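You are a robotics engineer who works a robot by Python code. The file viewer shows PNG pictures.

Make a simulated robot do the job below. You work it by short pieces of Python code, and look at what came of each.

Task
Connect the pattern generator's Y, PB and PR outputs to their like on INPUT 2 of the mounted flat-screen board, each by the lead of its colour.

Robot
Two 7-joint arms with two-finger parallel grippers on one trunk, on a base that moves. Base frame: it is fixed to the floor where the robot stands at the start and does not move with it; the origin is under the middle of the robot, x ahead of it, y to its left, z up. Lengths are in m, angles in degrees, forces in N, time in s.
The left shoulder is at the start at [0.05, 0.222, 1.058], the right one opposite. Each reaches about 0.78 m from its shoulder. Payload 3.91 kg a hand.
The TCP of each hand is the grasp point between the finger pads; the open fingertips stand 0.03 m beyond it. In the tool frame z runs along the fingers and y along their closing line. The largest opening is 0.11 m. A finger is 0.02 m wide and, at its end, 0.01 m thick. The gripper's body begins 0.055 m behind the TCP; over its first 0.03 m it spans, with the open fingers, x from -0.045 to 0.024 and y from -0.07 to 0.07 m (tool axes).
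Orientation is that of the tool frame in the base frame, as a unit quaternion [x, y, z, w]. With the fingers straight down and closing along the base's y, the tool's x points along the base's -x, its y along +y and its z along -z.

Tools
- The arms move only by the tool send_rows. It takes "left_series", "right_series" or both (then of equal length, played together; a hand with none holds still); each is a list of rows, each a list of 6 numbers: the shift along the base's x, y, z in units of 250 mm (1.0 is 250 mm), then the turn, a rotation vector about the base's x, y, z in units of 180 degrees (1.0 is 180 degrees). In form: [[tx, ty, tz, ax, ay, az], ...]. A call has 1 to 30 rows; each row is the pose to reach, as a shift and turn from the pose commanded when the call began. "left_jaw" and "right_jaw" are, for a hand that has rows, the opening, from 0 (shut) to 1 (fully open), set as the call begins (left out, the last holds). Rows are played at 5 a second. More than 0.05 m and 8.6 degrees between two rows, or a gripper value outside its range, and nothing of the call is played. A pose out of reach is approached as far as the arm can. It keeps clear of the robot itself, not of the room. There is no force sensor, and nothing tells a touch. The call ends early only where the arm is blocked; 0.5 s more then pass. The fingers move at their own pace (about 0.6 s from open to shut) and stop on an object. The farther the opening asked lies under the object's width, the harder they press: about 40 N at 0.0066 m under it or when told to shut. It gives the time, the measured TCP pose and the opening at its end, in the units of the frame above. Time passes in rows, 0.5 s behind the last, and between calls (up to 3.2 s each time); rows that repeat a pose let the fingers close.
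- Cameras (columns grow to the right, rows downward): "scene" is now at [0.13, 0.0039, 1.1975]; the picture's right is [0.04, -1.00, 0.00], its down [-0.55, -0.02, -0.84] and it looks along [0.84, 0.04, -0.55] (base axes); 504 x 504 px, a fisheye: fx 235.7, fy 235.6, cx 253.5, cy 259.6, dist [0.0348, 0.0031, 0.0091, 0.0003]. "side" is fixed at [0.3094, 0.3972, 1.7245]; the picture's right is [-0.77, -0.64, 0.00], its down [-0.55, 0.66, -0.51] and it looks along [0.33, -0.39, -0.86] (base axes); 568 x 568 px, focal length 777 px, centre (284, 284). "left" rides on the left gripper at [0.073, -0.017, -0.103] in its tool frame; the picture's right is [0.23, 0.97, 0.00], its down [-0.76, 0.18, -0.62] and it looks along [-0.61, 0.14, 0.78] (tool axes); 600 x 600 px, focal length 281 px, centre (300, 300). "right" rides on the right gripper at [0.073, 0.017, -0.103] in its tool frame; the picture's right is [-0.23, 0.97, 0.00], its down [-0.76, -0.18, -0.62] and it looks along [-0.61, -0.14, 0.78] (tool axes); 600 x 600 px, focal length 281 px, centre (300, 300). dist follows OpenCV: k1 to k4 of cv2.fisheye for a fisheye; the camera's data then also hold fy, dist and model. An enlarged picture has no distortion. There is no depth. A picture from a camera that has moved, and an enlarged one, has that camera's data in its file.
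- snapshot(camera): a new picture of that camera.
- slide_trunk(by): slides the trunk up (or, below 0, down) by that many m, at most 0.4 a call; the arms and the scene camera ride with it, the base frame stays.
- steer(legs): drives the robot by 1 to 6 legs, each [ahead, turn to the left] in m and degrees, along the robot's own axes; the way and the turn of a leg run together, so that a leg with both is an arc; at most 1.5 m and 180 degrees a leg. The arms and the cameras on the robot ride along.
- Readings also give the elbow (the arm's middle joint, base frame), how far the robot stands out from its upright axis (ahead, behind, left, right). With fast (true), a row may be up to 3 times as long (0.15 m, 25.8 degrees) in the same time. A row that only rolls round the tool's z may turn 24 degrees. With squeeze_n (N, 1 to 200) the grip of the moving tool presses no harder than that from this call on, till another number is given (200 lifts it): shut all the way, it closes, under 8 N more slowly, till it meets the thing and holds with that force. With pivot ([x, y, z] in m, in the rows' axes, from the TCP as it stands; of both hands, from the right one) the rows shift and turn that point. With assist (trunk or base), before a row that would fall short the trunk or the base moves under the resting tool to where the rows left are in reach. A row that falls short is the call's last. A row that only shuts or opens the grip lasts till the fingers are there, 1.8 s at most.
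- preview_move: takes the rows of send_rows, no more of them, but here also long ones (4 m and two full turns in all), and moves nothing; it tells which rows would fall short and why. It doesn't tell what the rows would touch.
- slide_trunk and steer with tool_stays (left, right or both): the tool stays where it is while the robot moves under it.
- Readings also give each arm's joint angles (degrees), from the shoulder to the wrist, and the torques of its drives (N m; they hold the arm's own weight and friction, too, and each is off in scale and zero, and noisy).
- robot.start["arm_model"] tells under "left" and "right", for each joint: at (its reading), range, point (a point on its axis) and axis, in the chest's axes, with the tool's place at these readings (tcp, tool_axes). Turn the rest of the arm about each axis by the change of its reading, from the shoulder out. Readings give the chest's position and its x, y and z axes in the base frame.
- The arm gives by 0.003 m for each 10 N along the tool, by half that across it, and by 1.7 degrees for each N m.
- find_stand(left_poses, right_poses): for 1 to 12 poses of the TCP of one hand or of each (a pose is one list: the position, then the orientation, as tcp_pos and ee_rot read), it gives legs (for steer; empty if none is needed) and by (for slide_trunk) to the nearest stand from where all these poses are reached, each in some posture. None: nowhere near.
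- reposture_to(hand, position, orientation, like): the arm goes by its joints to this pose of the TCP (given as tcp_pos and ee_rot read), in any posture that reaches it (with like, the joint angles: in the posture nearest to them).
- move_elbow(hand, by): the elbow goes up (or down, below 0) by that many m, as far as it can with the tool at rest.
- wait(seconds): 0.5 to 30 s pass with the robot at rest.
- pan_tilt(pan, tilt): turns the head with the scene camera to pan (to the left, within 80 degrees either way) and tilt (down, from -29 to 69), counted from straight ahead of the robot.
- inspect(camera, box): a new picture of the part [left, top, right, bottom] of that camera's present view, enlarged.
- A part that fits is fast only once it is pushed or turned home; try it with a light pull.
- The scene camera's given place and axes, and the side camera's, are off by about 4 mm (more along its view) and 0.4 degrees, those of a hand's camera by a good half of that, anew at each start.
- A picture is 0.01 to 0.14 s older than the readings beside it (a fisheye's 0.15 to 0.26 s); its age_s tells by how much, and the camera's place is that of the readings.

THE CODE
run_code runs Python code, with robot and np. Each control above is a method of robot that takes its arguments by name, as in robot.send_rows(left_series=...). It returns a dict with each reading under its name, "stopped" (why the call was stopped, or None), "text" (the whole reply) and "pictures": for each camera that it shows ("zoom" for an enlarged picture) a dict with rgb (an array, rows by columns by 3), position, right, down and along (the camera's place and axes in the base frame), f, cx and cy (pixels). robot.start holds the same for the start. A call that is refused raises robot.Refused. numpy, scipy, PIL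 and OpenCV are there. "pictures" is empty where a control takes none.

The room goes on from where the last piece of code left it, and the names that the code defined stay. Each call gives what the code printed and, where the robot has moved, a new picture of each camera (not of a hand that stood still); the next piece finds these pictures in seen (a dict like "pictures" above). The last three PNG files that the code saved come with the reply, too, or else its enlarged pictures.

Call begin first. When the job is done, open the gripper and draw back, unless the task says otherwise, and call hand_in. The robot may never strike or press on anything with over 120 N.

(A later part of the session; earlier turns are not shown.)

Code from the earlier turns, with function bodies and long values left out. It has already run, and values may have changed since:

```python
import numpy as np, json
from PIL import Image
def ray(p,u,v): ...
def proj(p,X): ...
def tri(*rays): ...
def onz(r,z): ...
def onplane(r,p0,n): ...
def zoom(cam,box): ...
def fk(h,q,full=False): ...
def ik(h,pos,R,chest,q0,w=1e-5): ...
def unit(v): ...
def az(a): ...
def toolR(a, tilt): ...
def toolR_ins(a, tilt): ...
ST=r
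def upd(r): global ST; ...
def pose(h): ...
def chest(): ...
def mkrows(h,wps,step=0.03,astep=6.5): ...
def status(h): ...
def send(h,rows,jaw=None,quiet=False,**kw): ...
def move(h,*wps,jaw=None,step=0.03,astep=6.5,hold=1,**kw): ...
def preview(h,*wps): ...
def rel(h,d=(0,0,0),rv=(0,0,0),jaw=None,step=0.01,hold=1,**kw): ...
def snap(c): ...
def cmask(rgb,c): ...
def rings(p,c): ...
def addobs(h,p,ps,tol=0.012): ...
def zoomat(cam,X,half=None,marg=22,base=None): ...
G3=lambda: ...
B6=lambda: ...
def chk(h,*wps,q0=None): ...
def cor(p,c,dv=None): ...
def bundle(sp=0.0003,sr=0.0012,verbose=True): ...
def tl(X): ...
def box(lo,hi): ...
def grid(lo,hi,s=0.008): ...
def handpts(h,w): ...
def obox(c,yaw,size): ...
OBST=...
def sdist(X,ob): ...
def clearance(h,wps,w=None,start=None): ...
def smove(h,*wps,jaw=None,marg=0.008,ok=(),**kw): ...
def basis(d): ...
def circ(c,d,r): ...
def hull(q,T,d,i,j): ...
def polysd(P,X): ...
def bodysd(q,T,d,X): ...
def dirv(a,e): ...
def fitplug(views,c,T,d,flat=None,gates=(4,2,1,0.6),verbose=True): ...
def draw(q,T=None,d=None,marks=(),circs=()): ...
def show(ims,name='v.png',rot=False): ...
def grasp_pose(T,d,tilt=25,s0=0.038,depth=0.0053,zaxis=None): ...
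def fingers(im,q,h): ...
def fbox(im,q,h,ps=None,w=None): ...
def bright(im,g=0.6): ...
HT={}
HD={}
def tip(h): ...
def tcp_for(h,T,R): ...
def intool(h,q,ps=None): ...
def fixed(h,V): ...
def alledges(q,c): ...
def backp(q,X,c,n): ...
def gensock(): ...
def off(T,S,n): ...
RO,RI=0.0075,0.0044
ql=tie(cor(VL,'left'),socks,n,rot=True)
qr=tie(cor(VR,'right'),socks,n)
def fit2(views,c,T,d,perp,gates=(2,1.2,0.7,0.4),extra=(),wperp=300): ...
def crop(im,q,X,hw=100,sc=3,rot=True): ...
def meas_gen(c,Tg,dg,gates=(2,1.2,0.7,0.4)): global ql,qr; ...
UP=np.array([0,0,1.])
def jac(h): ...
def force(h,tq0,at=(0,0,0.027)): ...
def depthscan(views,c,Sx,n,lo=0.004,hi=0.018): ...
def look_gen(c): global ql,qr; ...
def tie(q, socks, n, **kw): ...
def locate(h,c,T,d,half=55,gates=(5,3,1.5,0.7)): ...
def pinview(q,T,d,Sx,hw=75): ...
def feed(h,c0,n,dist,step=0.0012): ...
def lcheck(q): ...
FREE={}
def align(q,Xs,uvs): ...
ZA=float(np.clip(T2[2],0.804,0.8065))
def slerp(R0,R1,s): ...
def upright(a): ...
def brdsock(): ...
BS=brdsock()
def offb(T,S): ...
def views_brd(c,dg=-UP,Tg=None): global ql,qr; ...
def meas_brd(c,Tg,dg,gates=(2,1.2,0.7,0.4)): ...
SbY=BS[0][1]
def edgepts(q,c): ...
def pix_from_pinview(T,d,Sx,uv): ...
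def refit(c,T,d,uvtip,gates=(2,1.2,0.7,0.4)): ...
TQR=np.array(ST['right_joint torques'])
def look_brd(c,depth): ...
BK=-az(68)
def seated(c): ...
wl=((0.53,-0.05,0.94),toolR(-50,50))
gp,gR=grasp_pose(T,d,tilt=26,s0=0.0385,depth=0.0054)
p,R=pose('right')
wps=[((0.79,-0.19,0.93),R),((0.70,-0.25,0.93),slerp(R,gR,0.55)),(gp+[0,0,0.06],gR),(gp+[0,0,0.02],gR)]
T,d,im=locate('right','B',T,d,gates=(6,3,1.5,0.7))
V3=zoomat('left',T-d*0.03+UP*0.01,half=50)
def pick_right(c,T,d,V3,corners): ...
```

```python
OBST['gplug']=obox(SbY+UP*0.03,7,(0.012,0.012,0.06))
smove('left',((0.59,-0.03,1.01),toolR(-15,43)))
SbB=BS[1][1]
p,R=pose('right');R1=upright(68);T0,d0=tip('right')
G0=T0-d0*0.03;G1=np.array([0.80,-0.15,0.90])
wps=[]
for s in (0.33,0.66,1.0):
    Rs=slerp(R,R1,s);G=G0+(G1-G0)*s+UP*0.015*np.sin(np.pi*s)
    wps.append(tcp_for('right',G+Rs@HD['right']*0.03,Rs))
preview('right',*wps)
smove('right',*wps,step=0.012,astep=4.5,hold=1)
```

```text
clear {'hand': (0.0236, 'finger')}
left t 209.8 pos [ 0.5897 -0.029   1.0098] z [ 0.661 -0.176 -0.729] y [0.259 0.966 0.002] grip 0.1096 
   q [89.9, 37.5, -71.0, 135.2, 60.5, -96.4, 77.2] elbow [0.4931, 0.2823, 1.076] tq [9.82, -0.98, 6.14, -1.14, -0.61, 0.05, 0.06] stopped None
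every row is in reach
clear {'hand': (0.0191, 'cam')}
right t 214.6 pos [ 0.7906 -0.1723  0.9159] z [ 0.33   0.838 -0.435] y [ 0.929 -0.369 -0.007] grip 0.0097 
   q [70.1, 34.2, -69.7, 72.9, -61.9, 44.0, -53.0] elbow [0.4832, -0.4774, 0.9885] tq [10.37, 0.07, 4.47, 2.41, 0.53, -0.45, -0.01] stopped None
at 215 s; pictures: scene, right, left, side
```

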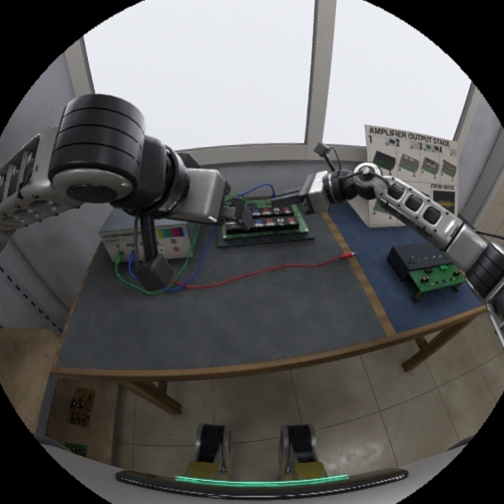

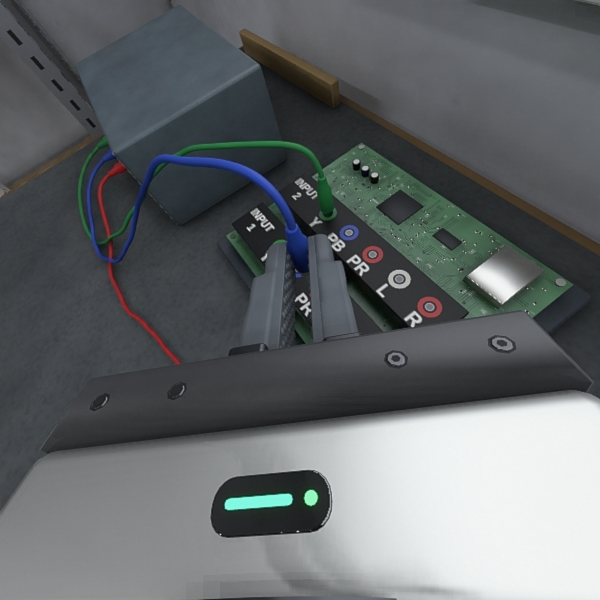

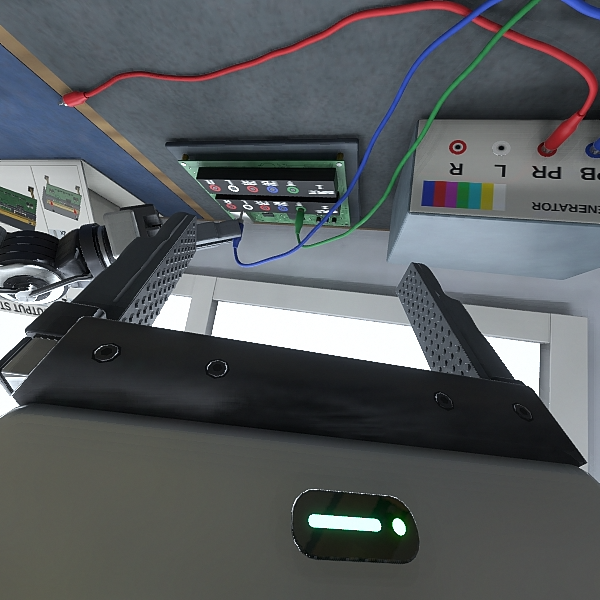

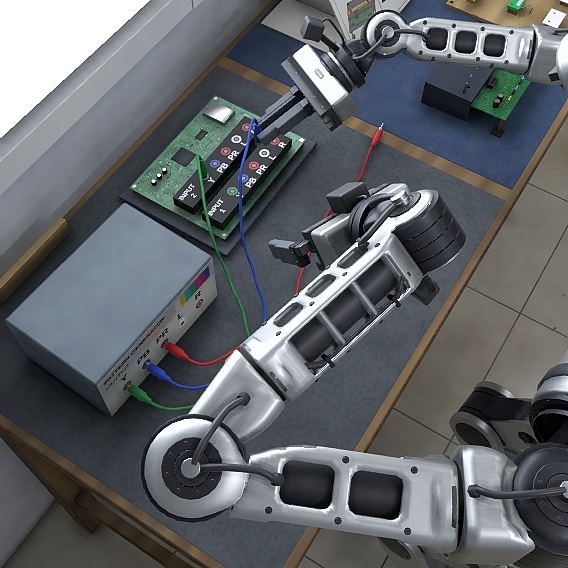

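```python
smove('right',tcp_for('right',SbB+UP*0.025-az(68)*0.008,R1),tcp_for('right',SbB+UP*0.008,R1),step=0.01,hold=2)
smove('left',((0.66,-0.12,0.98),toolR(3,43)),hold=2)
T,d=tip('right')
def peek(c,T,d):
    Sx,yy=views_brd(c,d,T)
    cs=[(s,UP,RO) for _,s in BS];r_=pinview(ql,T,d,Sx,hw=60)
    show([r_['rgb'][::-1,::-1],bright(draw(ql,T,d,circs=cs),0.8)[::-1,::-1],bright(draw(qr,T,d,circs=cs),0.8)],'b.png')
peek('B',T,d)
```

```text
clear {'jacks': (0.0295, 'finger'), 'caps': (0.0388, 'finger'), 'gplug': (0.0115, 'finger')}
right t 216.7 pos [ 0.8428 -0.1343  0.8915] z [ 0.34   0.835 -0.433] y [ 0.927 -0.374  0.006] grip 0.0097 
   q [70.7, 18.6, -67.3, 49.6, -60.2, 47.3, -64.2] elbow [0.5135, -0.403, 0.979] tq [11.28, 0.28, 3.37, 3.46, 0.62, -0.39, 0.02] stopped None
clear {}
left t 218.1 pos [ 0.661  -0.121   0.9795] z [ 0.677  0.039 -0.735] y [-0.059  0.998 -0.002] grip 0.1096 
   q [90.4, 11.7, -80.9, 106.6, 49.6, -102.5, 90.9] elbow [0.54, 0.1594, 1.0743] tq [12.25, -1.01, 6.5, -0.29, -0.59, 0.01, 0.02] stopped None
tie shifts [ 1.7 -1.9 -2.5] [ 0.2  0.4 -0.4]
at 218 s; pictures: scene, right, left, side, b.png
```

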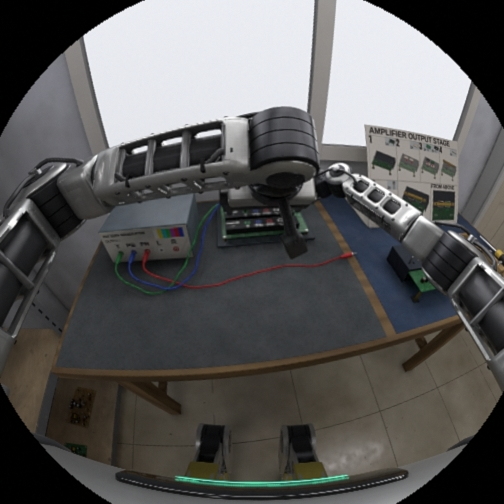

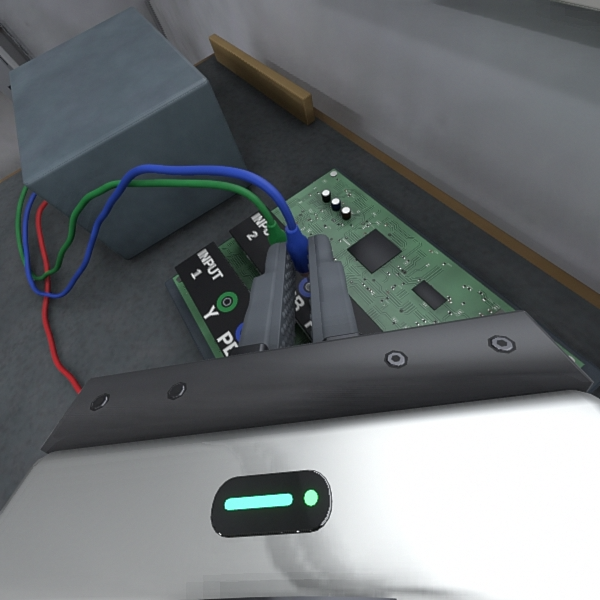

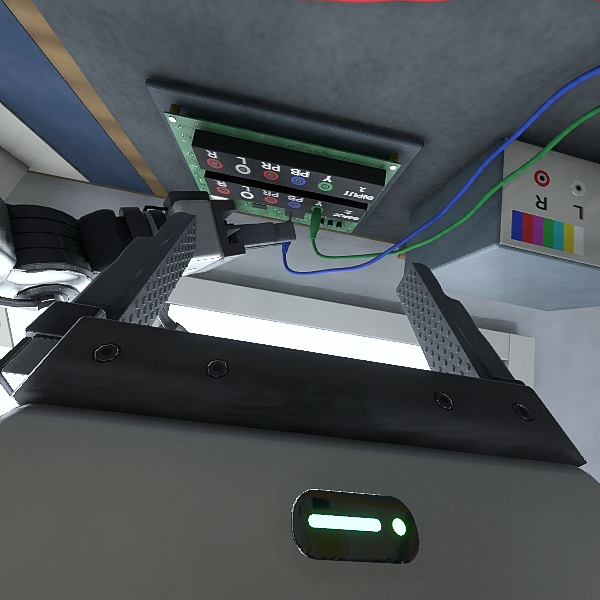

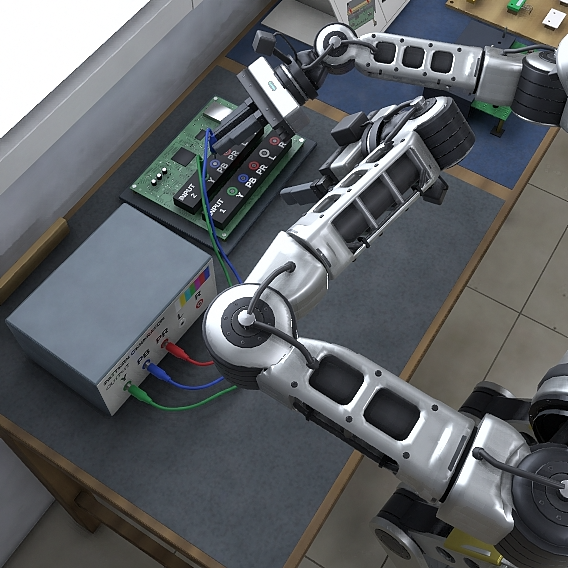

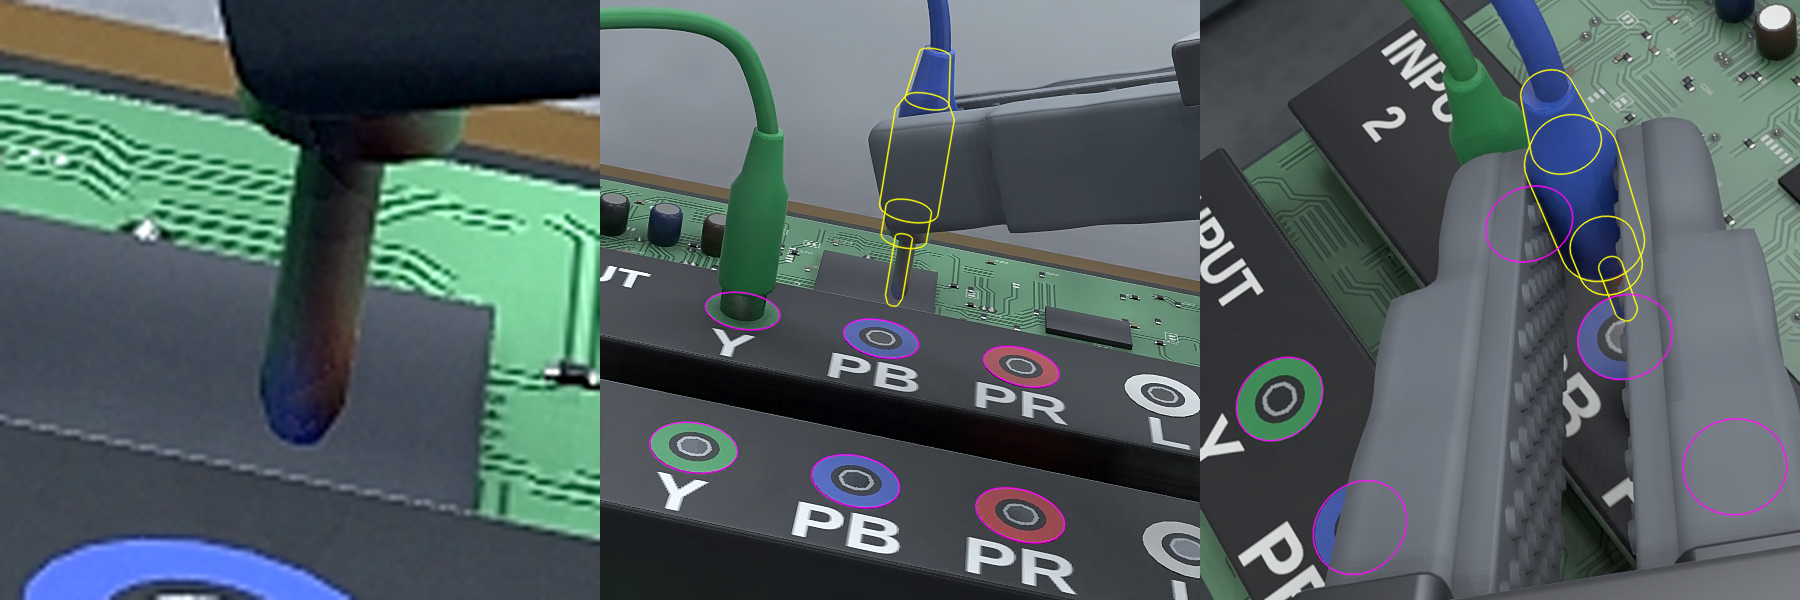

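```python
T,d=refit('B',T,d,(299,433))
Image.open('b.png').save('a.png')
dl=SbB+UP*0.0025-T
rel('right',dl,step=0.003,hold=2)
T=T+dl
peek('B',T,d)
```

```text
tip on the finger midplane {'x': 1.03, 'y': -1.95, 'depth': -8.76}
fit az -13.17 el -89.52 n [151, 124] med 0.109
{'x': 1.36, 'y': -1.88, 'depth': -8.55} dir [ 0.0082 -0.0019 -1.    ]
right t 219.1 pos [ 0.8406 -0.1333  0.8851] z [ 0.34   0.835 -0.433] y [ 0.927 -0.374  0.006] grip 0.0097 
   q [70.2, 18.5, -67.4, 49.6, -60.3, 46.9, -64.5] elbow [0.5104, -0.4072, 0.9803] tq [11.35, -0.42, 3.67, 3.04, 0.65, -0.37, -0.03] stopped None
tie shifts [ 1.4 -3.2 -1. ] [-0.   1.3  1.7]
at 219 s; pictures: scene, right, side, a.png, b.png
```

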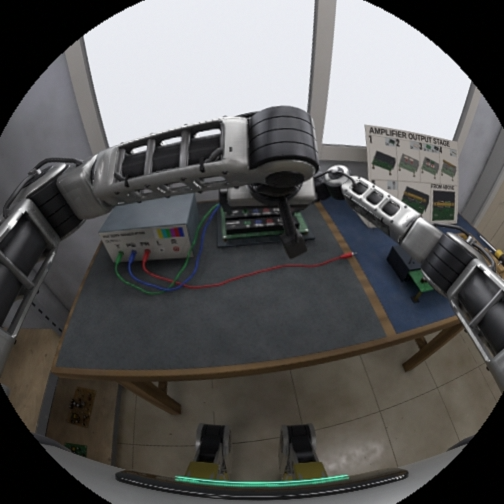

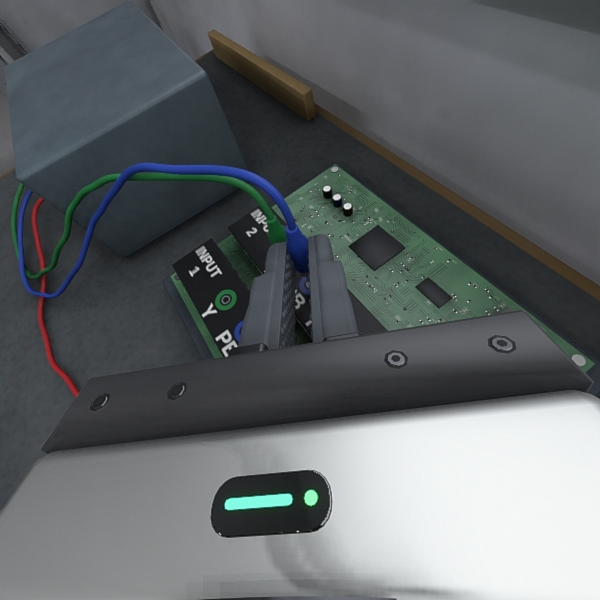

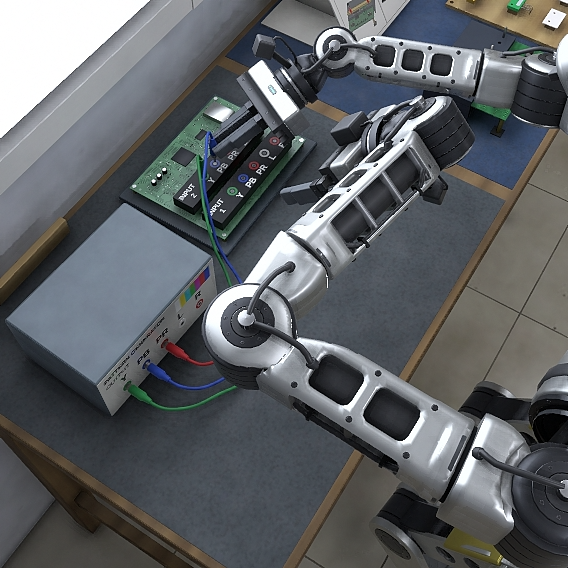

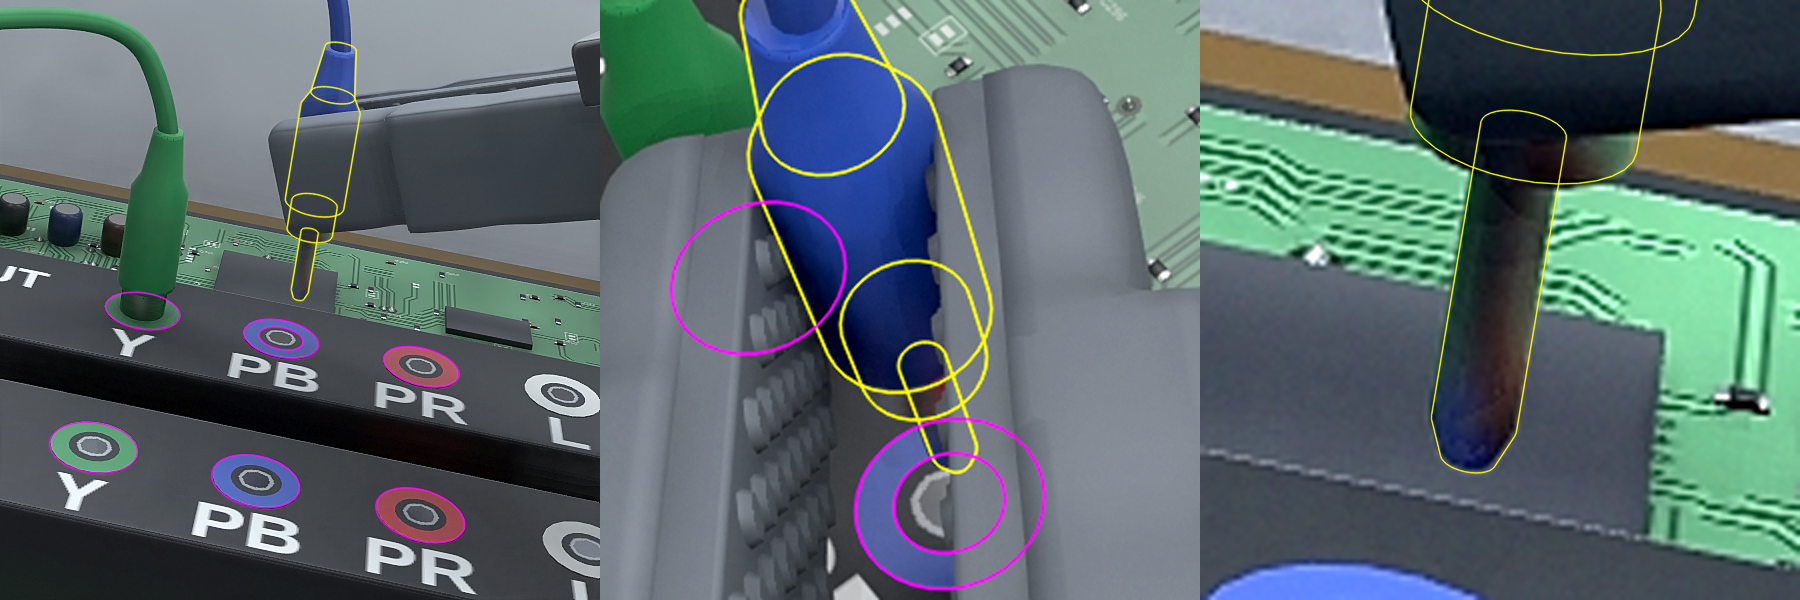

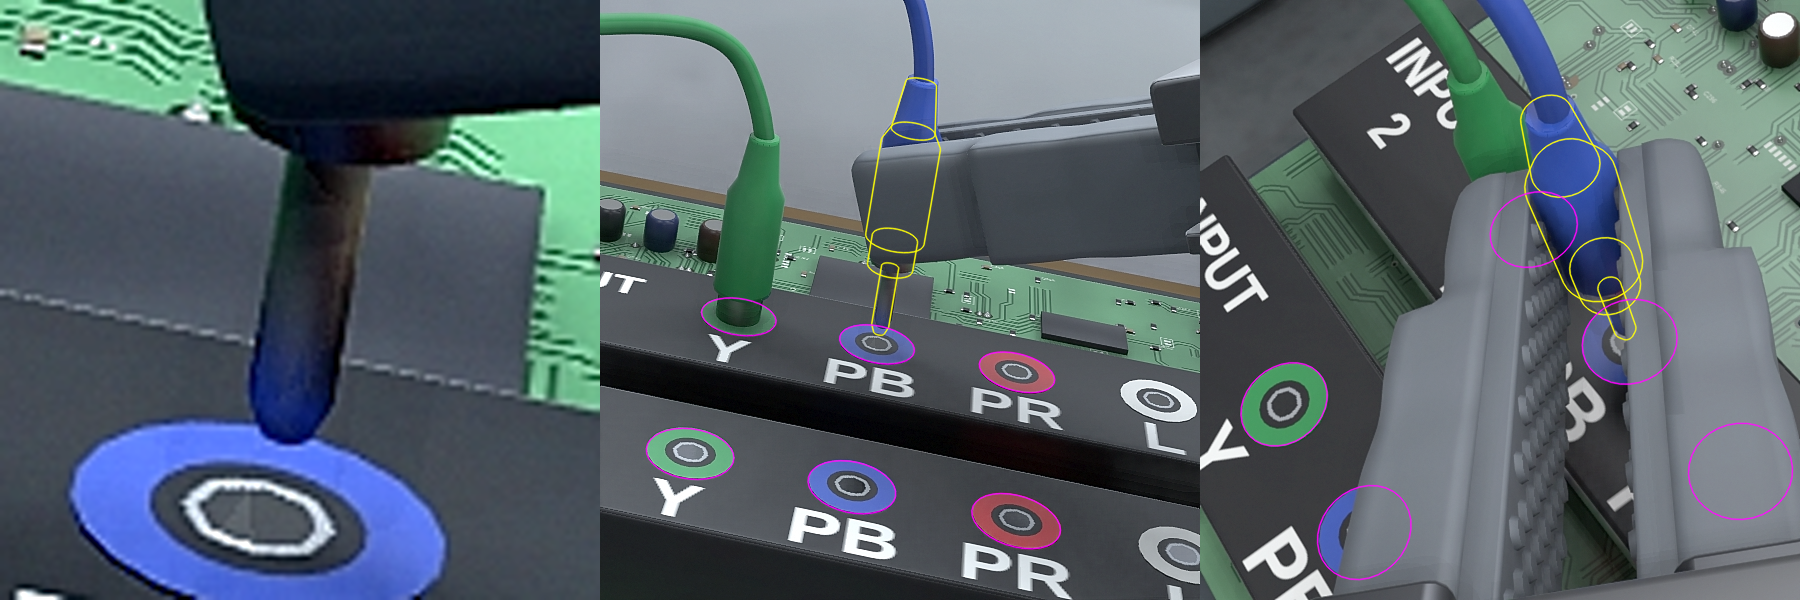

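```python
T,d=refit('B',T,d,(287,432))
Image.open('b.png').save('a.png')
e=SbB-T;c0=np.array([e[0],e[1],0])
assert np.linalg.norm(c0)<0.002
TQR=np.array(ST['right_joint torques'])
feed('right',c0,-UP,-e[2]+0.003)
s=look_brd('B',0.003)
```

```text
tip on the finger midplane {'x': 0.14, 'y': -0.44, 'depth': -3.84}
fit az -9.84 el -89.52 n [293, 126] med 0.136
{'x': 0.51, 'y': -0.33, 'depth': -3.58} dir [ 0.0083 -0.0014 -1.    ]
right t 221.0 pos [ 0.841  -0.1327  0.8791] z [ 0.343  0.835 -0.43 ] y [ 0.926 -0.376  0.009] grip 0.0097 
   q [69.4, 18.3, -67.2, 49.3, -60.3, 46.5, -65.4] elbow [0.5101, -0.4039, 0.9745] tq [10.41, -0.78, 2.52, 3.83, 0.58, -0.03, 0.06] stopped None
tie shifts [ 1.4 -3.2 -1. ] [ 0.8  0.1 -0.1]
depth about 3.0 force [-1.   1.2 -1.5] tcp [ 0.841  -0.1327  0.8791] grip 0.0097
at 221 s; pictures: scene, right, side, a.png, b.png
```

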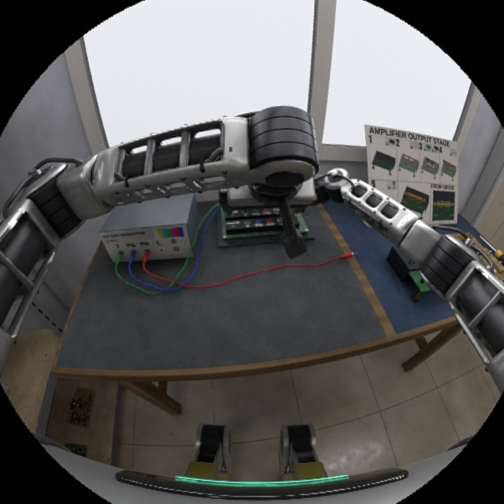

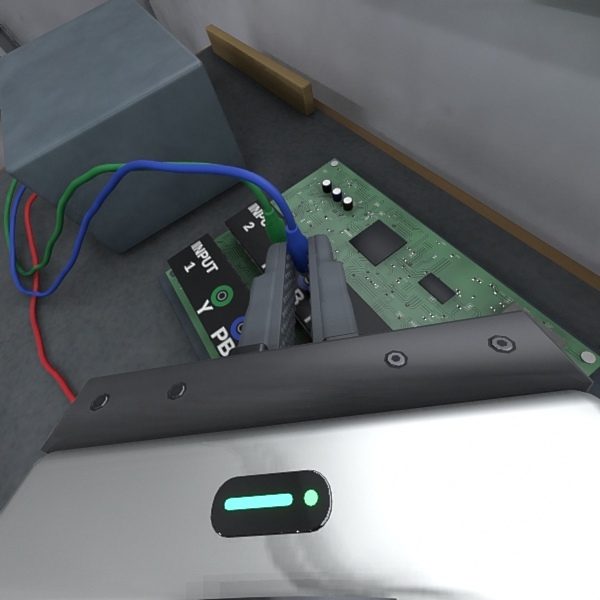

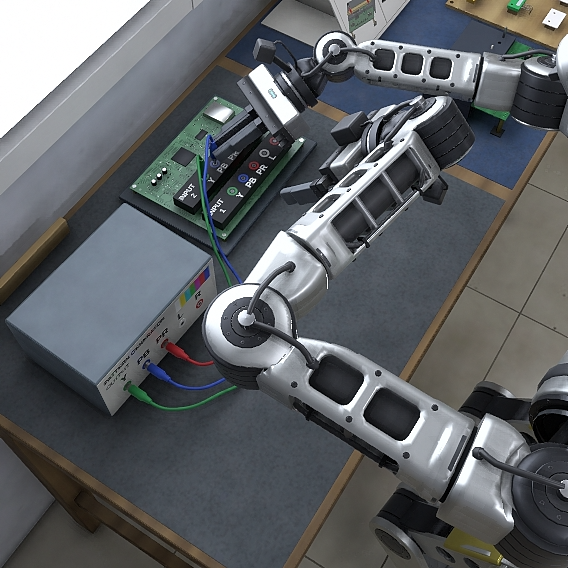

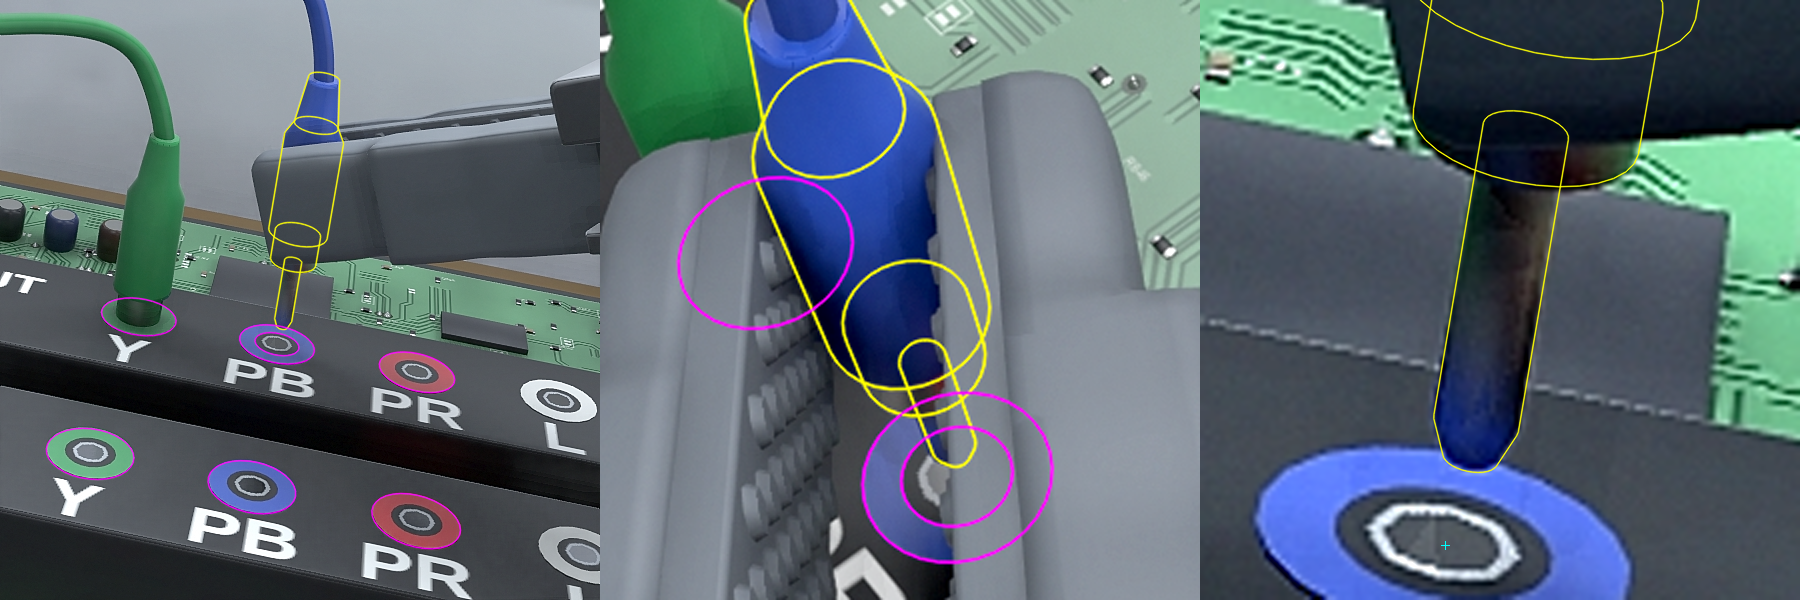

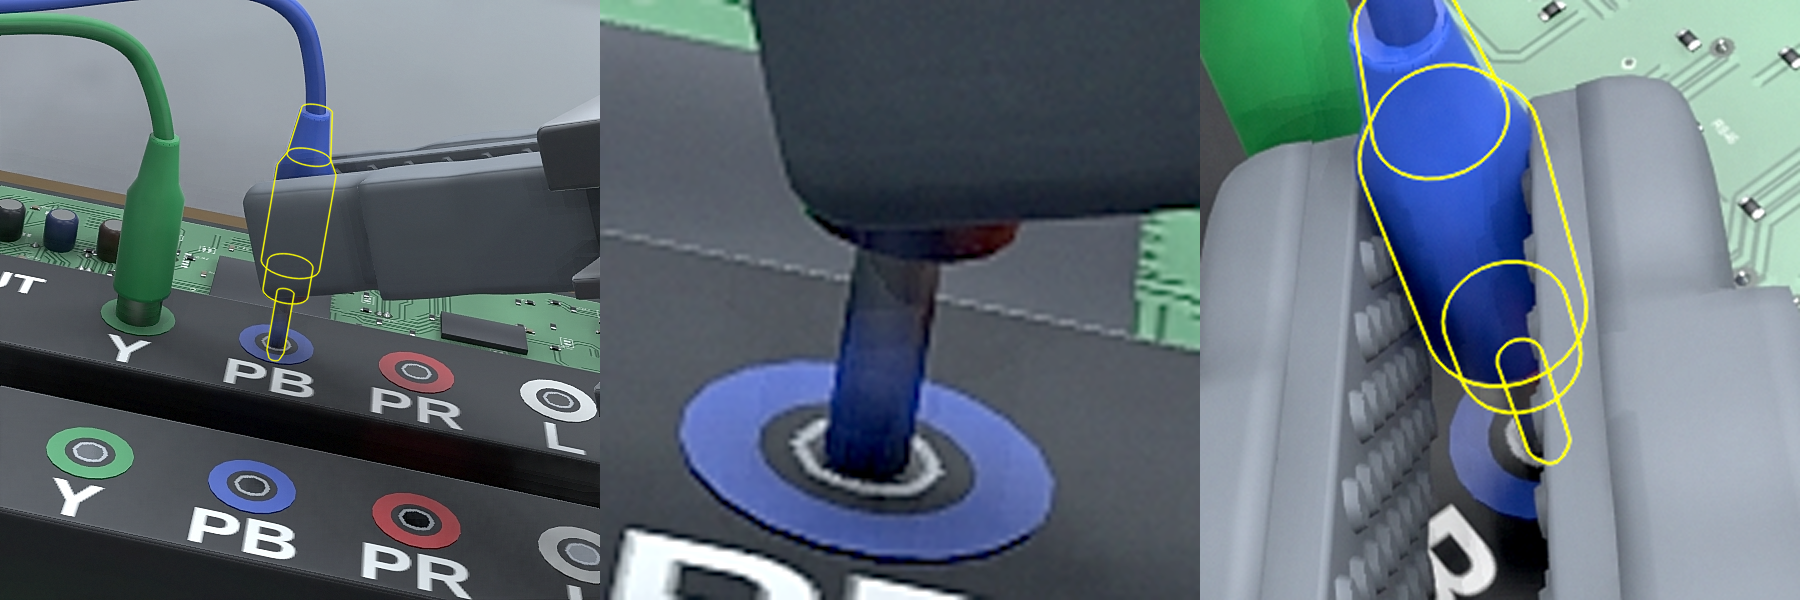

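```python
rel('right',-UP*0.011+BK*0.0004,step=0.0015,hold=2,quiet=True)
s=look_brd('B',0.010);F=force('right',TQR)
if s>0.006 and -F[2]<15:
    rel('right',-UP*0.0075+BK*0.0003,step=0.0012,hold=2,quiet=True)
    s=look_brd('B',0.014)
    rel('right',-UP*0.003,step=0.001,hold=2,quiet=True)
    s=look_brd('B',0.014)
```

```text
tie shifts [ 1.5 -3.2 -1.1] [ 1.  -0.  -0.4]
depth about 9.5 force [-4.2 -0.6 -6.2] tcp [ 0.8404 -0.1332  0.8733] grip 0.0097
tie shifts [ 0.6 -2.1 -0.9] [ 0.5 -0.4  1.1]
depth about 14.5 force [-2.5 -0.3 -8.4] tcp [ 0.8398 -0.1331  0.8681] grip 0.0097
tie shifts [ 0.6 -2.  -0.9] [ 0.4 -0.9  0.2]
depth about 13.0 force [ -2.5  -1.6 -11.2] tcp [ 0.8397 -0.1333  0.8679] grip 0.0097
at 226 s; pictures: scene, right, side, b.png
```

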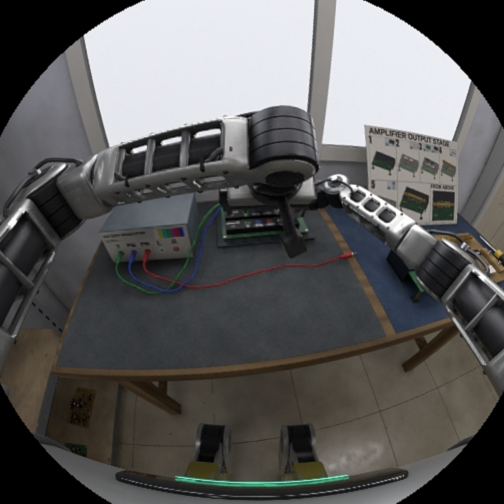

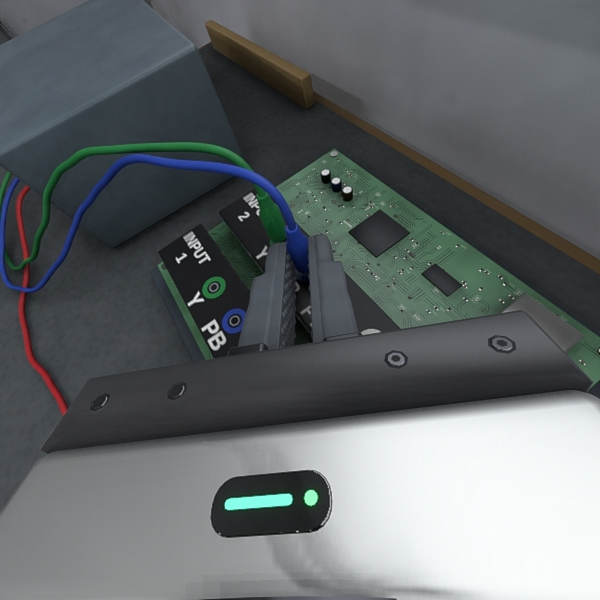

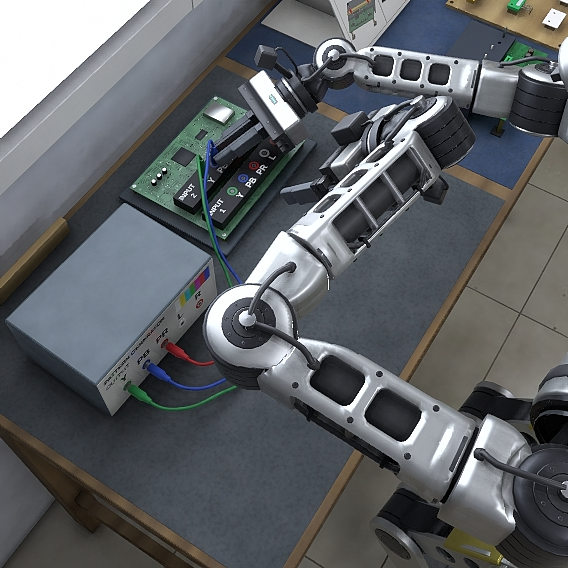

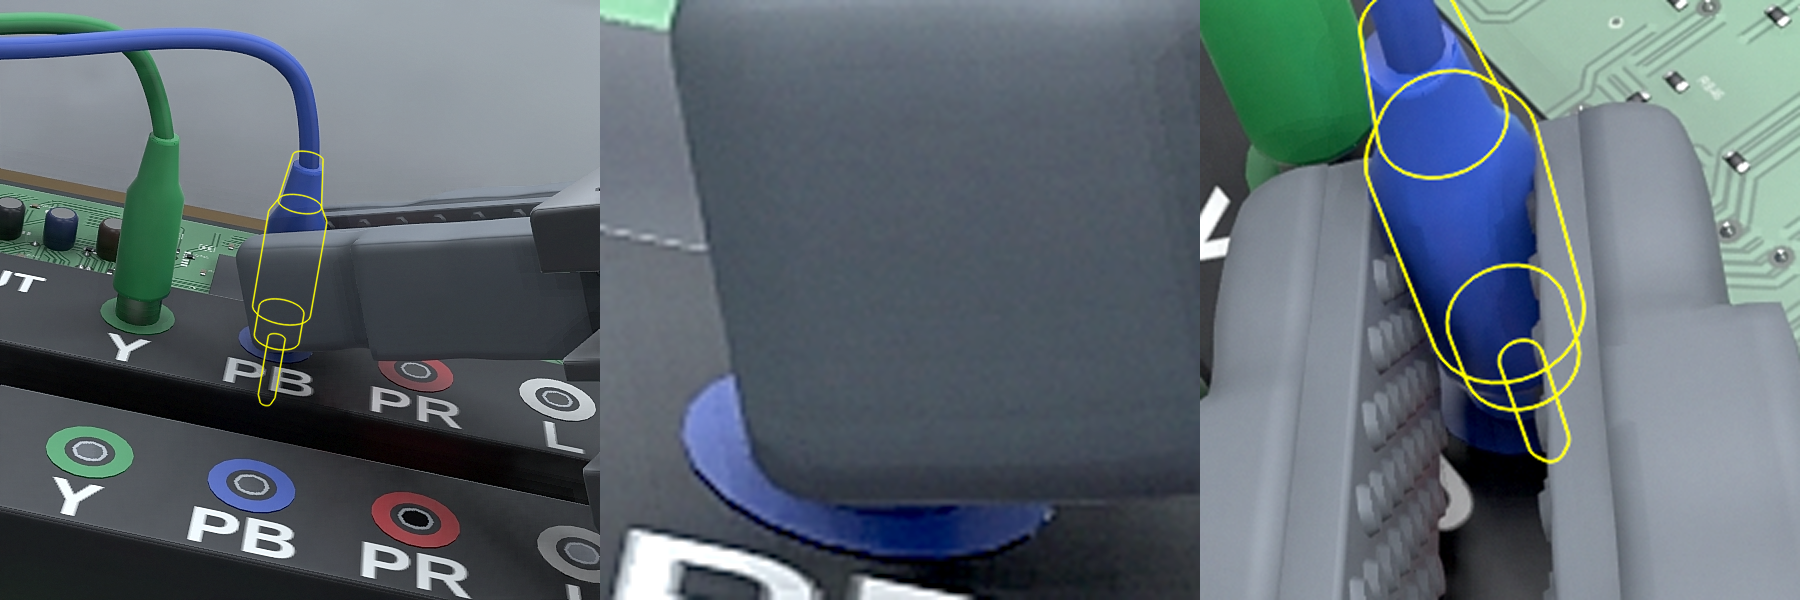

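```python
def finish_brd():
    rel('right',UP*0.0145-BK*0.0007,step=0.002,hold=2,quiet=True);print('pull',force('right',TQR),pose('right')[0])
    rel('right',-UP*0.0135+BK*0.0005,step=0.002,hold=2,quiet=True);print('push',force('right',TQR),pose('right')[0])
    rel('right',UP*0.009-BK*0.0005,step=0.003,hold=1,quiet=True);print('neutral',force('right',TQR),pose('right')[0])
    rel('right',jaw=0.21,hold=3,quiet=True)
    p,R=pose('right')
    rel('right',-R[:,2]*0.04+UP*0.008,step=0.01,hold=1)
finish_brd();seated('B')
```

```text
pull [-3.   0.3  4.4] [ 0.84   -0.1321  0.8689]
push [ -1.9  -0.2 -10.2] [ 0.8421 -0.1327  0.8679]
neutral [-2.8  1.5 -1.2] [ 0.8424 -0.1322  0.8683]
right t 234.0 pos [ 0.8259 -0.1646  0.8922] z [ 0.342  0.834 -0.434] y [ 0.926 -0.377  0.006] grip 0.0236 
   q [68.9, 25.8, -66.9, 58.3, -60.6, 47.0, -62.0] elbow [0.4967, -0.4381, 0.9748] tq [11.02, -0.17, 4.22, 2.57, 0.69, -0.31, -0.05] stopped None
tie shifts [ 1.6 -1.8 -0.6] [ 0.9  0.2 -0.6]
fit az -49.96 el -89.52 n [160, 293] med 0.077
{'x': -0.05, 'y': -0.02, 'depth': 14.45} dir [ 0.0054 -0.0064 -1.    ]
at 234 s; pictures: scene, right, side, b.png
```

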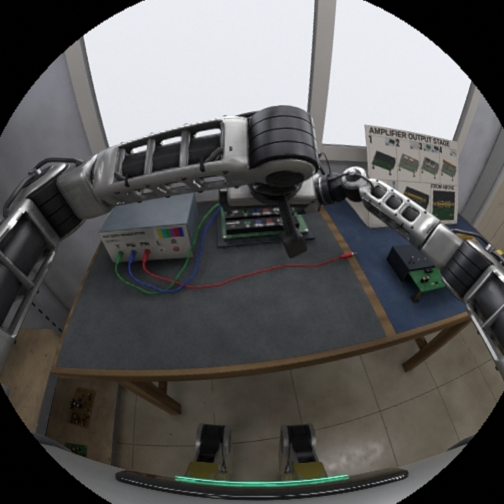

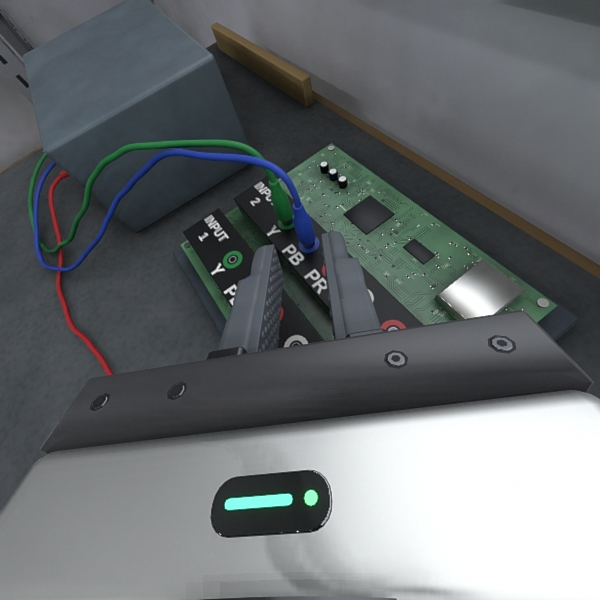

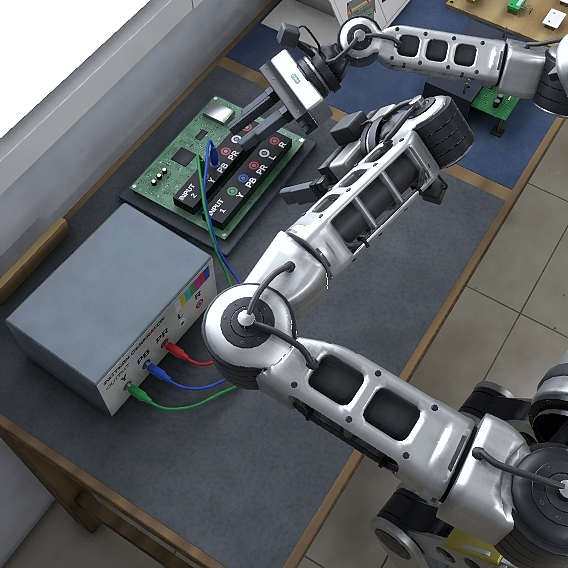

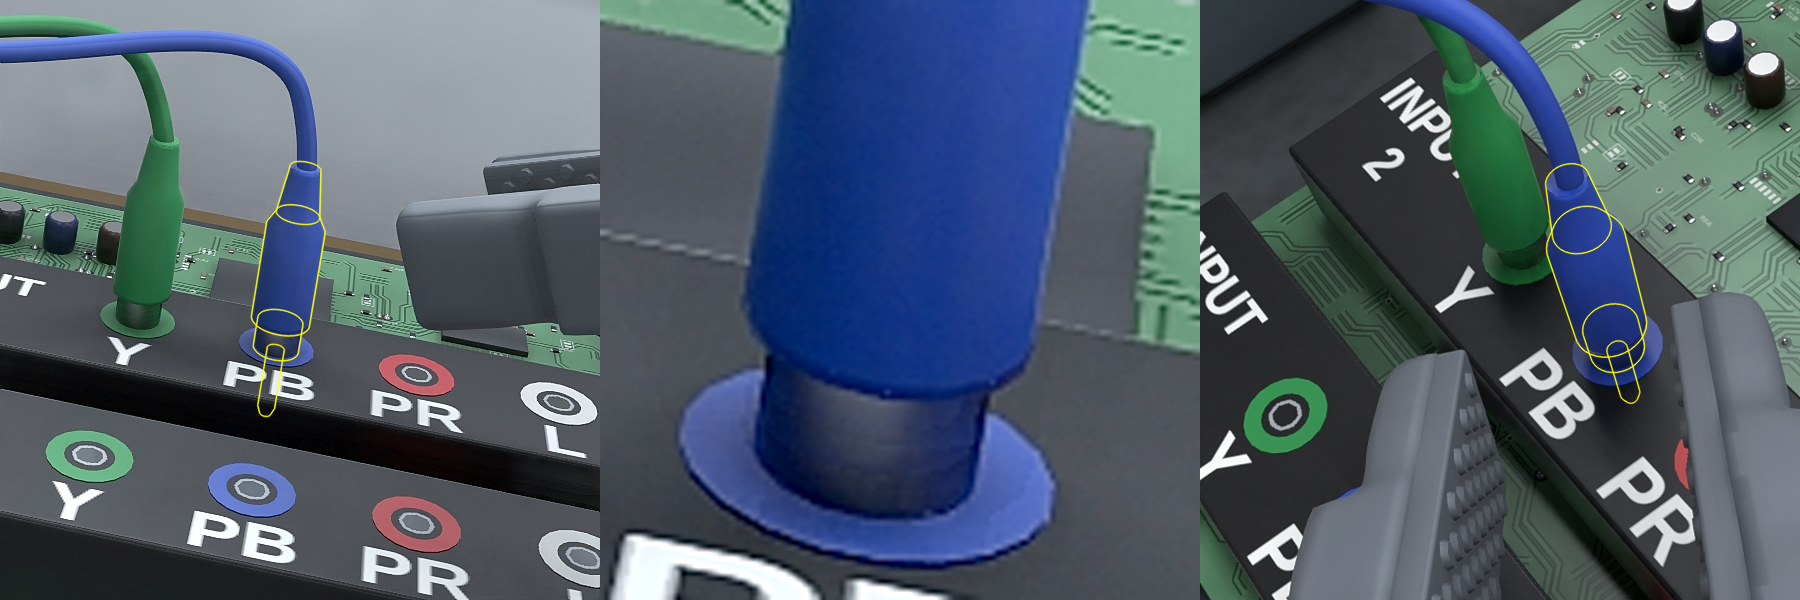

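```python
OBST['bplug']=obox(SbB+UP*0.03,7,(0.012,0.012,0.06))
wl=((0.60,-0.12,0.96),toolR(-45,48))
preview('left',wl)
smove('left',wl)
T,d=FREE['R'];T=T.copy();T[2]=ZA
gp,gR=grasp_pose(T,d,tilt=26,s0=0.039,depth=0.0054)
p,R=pose('right')
wps=[((0.80,-0.21,0.93),R),((0.75,-0.28,0.93),slerp(R,gR,0.55)),(gp+[0,0,0.06],gR),(gp+[0,0,0.02],gR)]
preview('right',*wps)
smove('right',*wps,hold=2,jaw=0.26)
T,d,im=locate('right','R',T,d,gates=(7,4,2,1,0.6))
V3=zoomat('left',T-d*0.03+UP*0.01,half=50)
show([im,bright(V3['rgb'])[::-1,::-1]],'a.png')
```

```text
every row is in reach
clear {}
left t 236.1 pos [ 0.6    -0.1195  0.9593] z [ 0.528 -0.529 -0.665] y [ 0.707  0.707 -0.001] grip 0.1096 
   q [84.4, 34.2, -81.2, 128.4, 51.7, -66.6, 55.3] elbow [0.5045, 0.2689, 1.0492] tq [9.83, -0.5, 6.37, -0.34, -0.55, 0.37, 0.15] stopped None
every row is in reach
clear {'table': (0.0188, 'finger'), 'jacks': (0.0339, 'finger'), 'bplug': (0.03, 'finger')}
right t 240.8 pos [ 0.7104 -0.3183  0.8514] z [ 0.118 -0.423 -0.898] y [ 0.962  0.274 -0.003] grip 0.0286 
   q [93.4, 28.8, -104.9, 84.5, -105.9, 93.9, -50.2] elbow [0.5066, -0.4551, 1.0834] tq [9.73, -0.11, 3.77, -1.16, -0.1, 0.1, -0.07] stopped None
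tip [ 0.7248 -0.3624  0.8049] dir [ 0.2791 -0.9603 -0.0005] az -73.8 n [188] med 0.032
on table plane [ 0.7247 -0.362   0.8052]
at 241 s; pictures: scene, right, left, side, a.png
```

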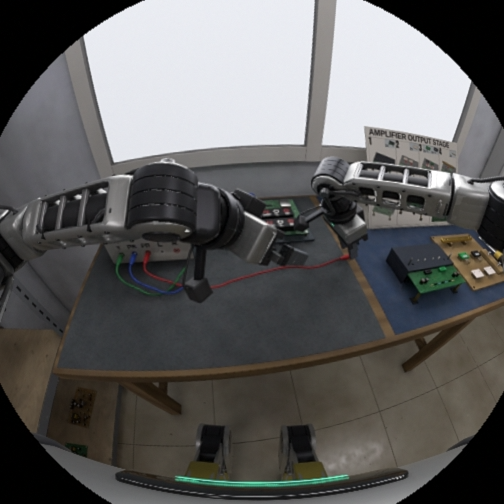

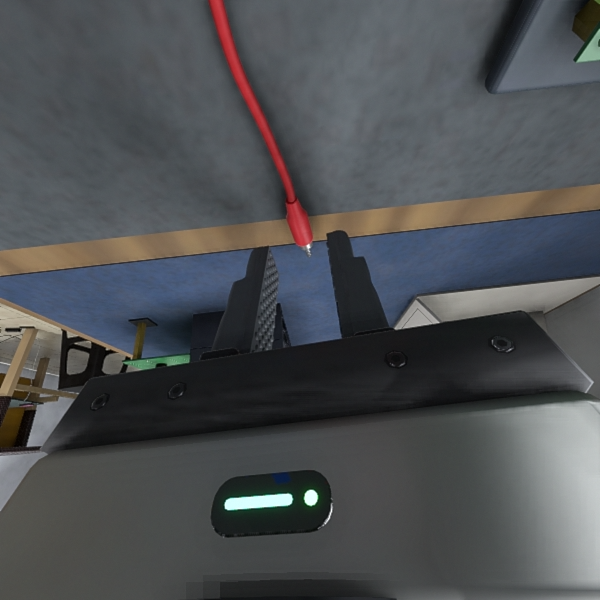

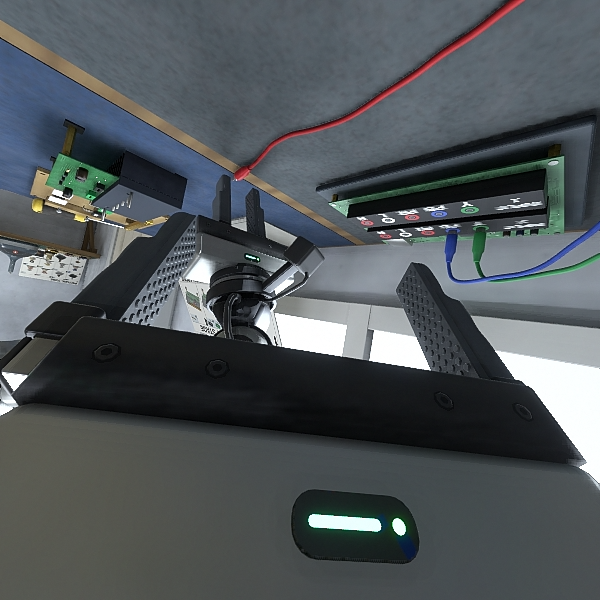

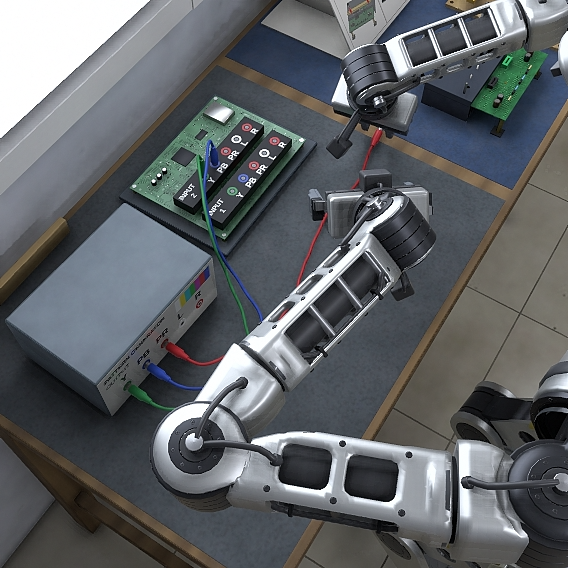

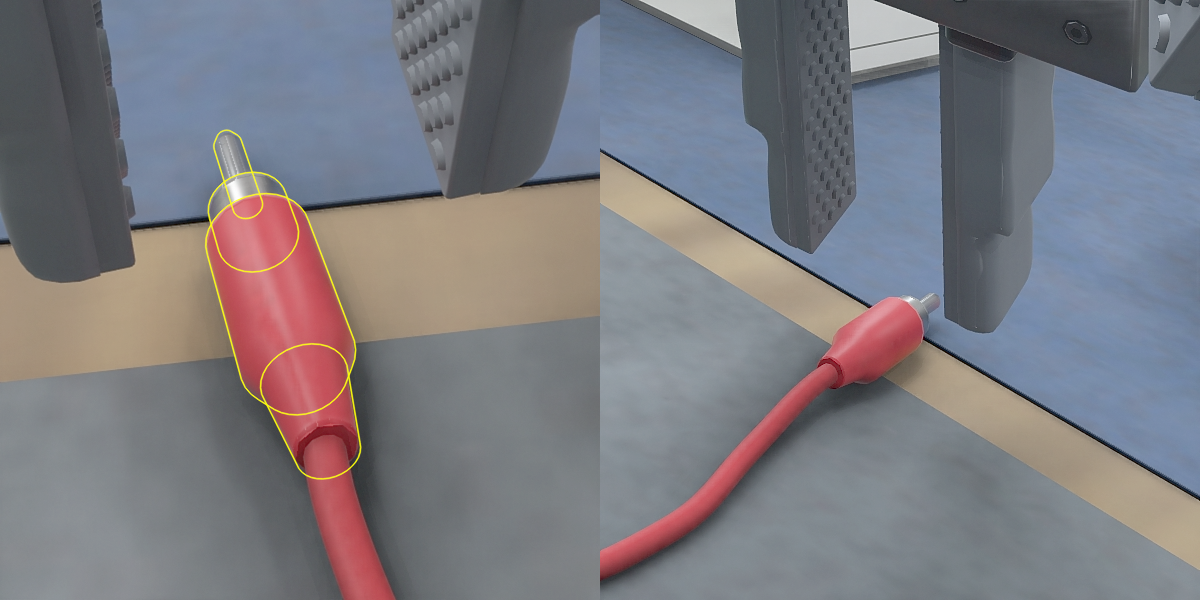

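```python
pick_right('R',T,d,V3,[(212,253),(346,317)])
```

```text
align [-0.74 -0.32 -0.47]
tip [ 0.7245 -0.3616  0.8047] dir [ 0.2782 -0.9605 -0.0053] az -73.8 n [214, 172] med 0.116
corner [ 0.7138 -0.325   0.8   ] off [-0.0002  0.0007 -0.0007]
right t 245.2 pos [ 0.7127 -0.3205  0.8315] z [ 0.125 -0.424 -0.897] y [0.959 0.283 0.   ] grip 0.0093 
   q [91.4, 28.3, -105.8, 83.5, -107.6, 91.7, -50.1] elbow [0.5055, -0.4536, 1.0758] tq [8.79, -0.25, 3.32, -0.59, 0.12, 0.14, -0.01] stopped None
[-0.0265  0.      0.043 ] [-0.8968  0.      0.4425]
clear {'table': (0.0072, 'finger')}
right t 246.6 pos [ 0.7118 -0.3164  0.8709] z [ 0.123 -0.423 -0.898] y [ 0.96   0.281 -0.001] grip 0.0093 
   q [95.2, 28.6, -103.8, 84.6, -104.8, 95.7, -51.3] elbow [0.5091, -0.4516, 1.0928] tq [9.98, -0.88, 3.93, -1.36, -0.07, 0.25, -0.03] stopped None
at 247 s; pictures: scene, right, side, a.png
```

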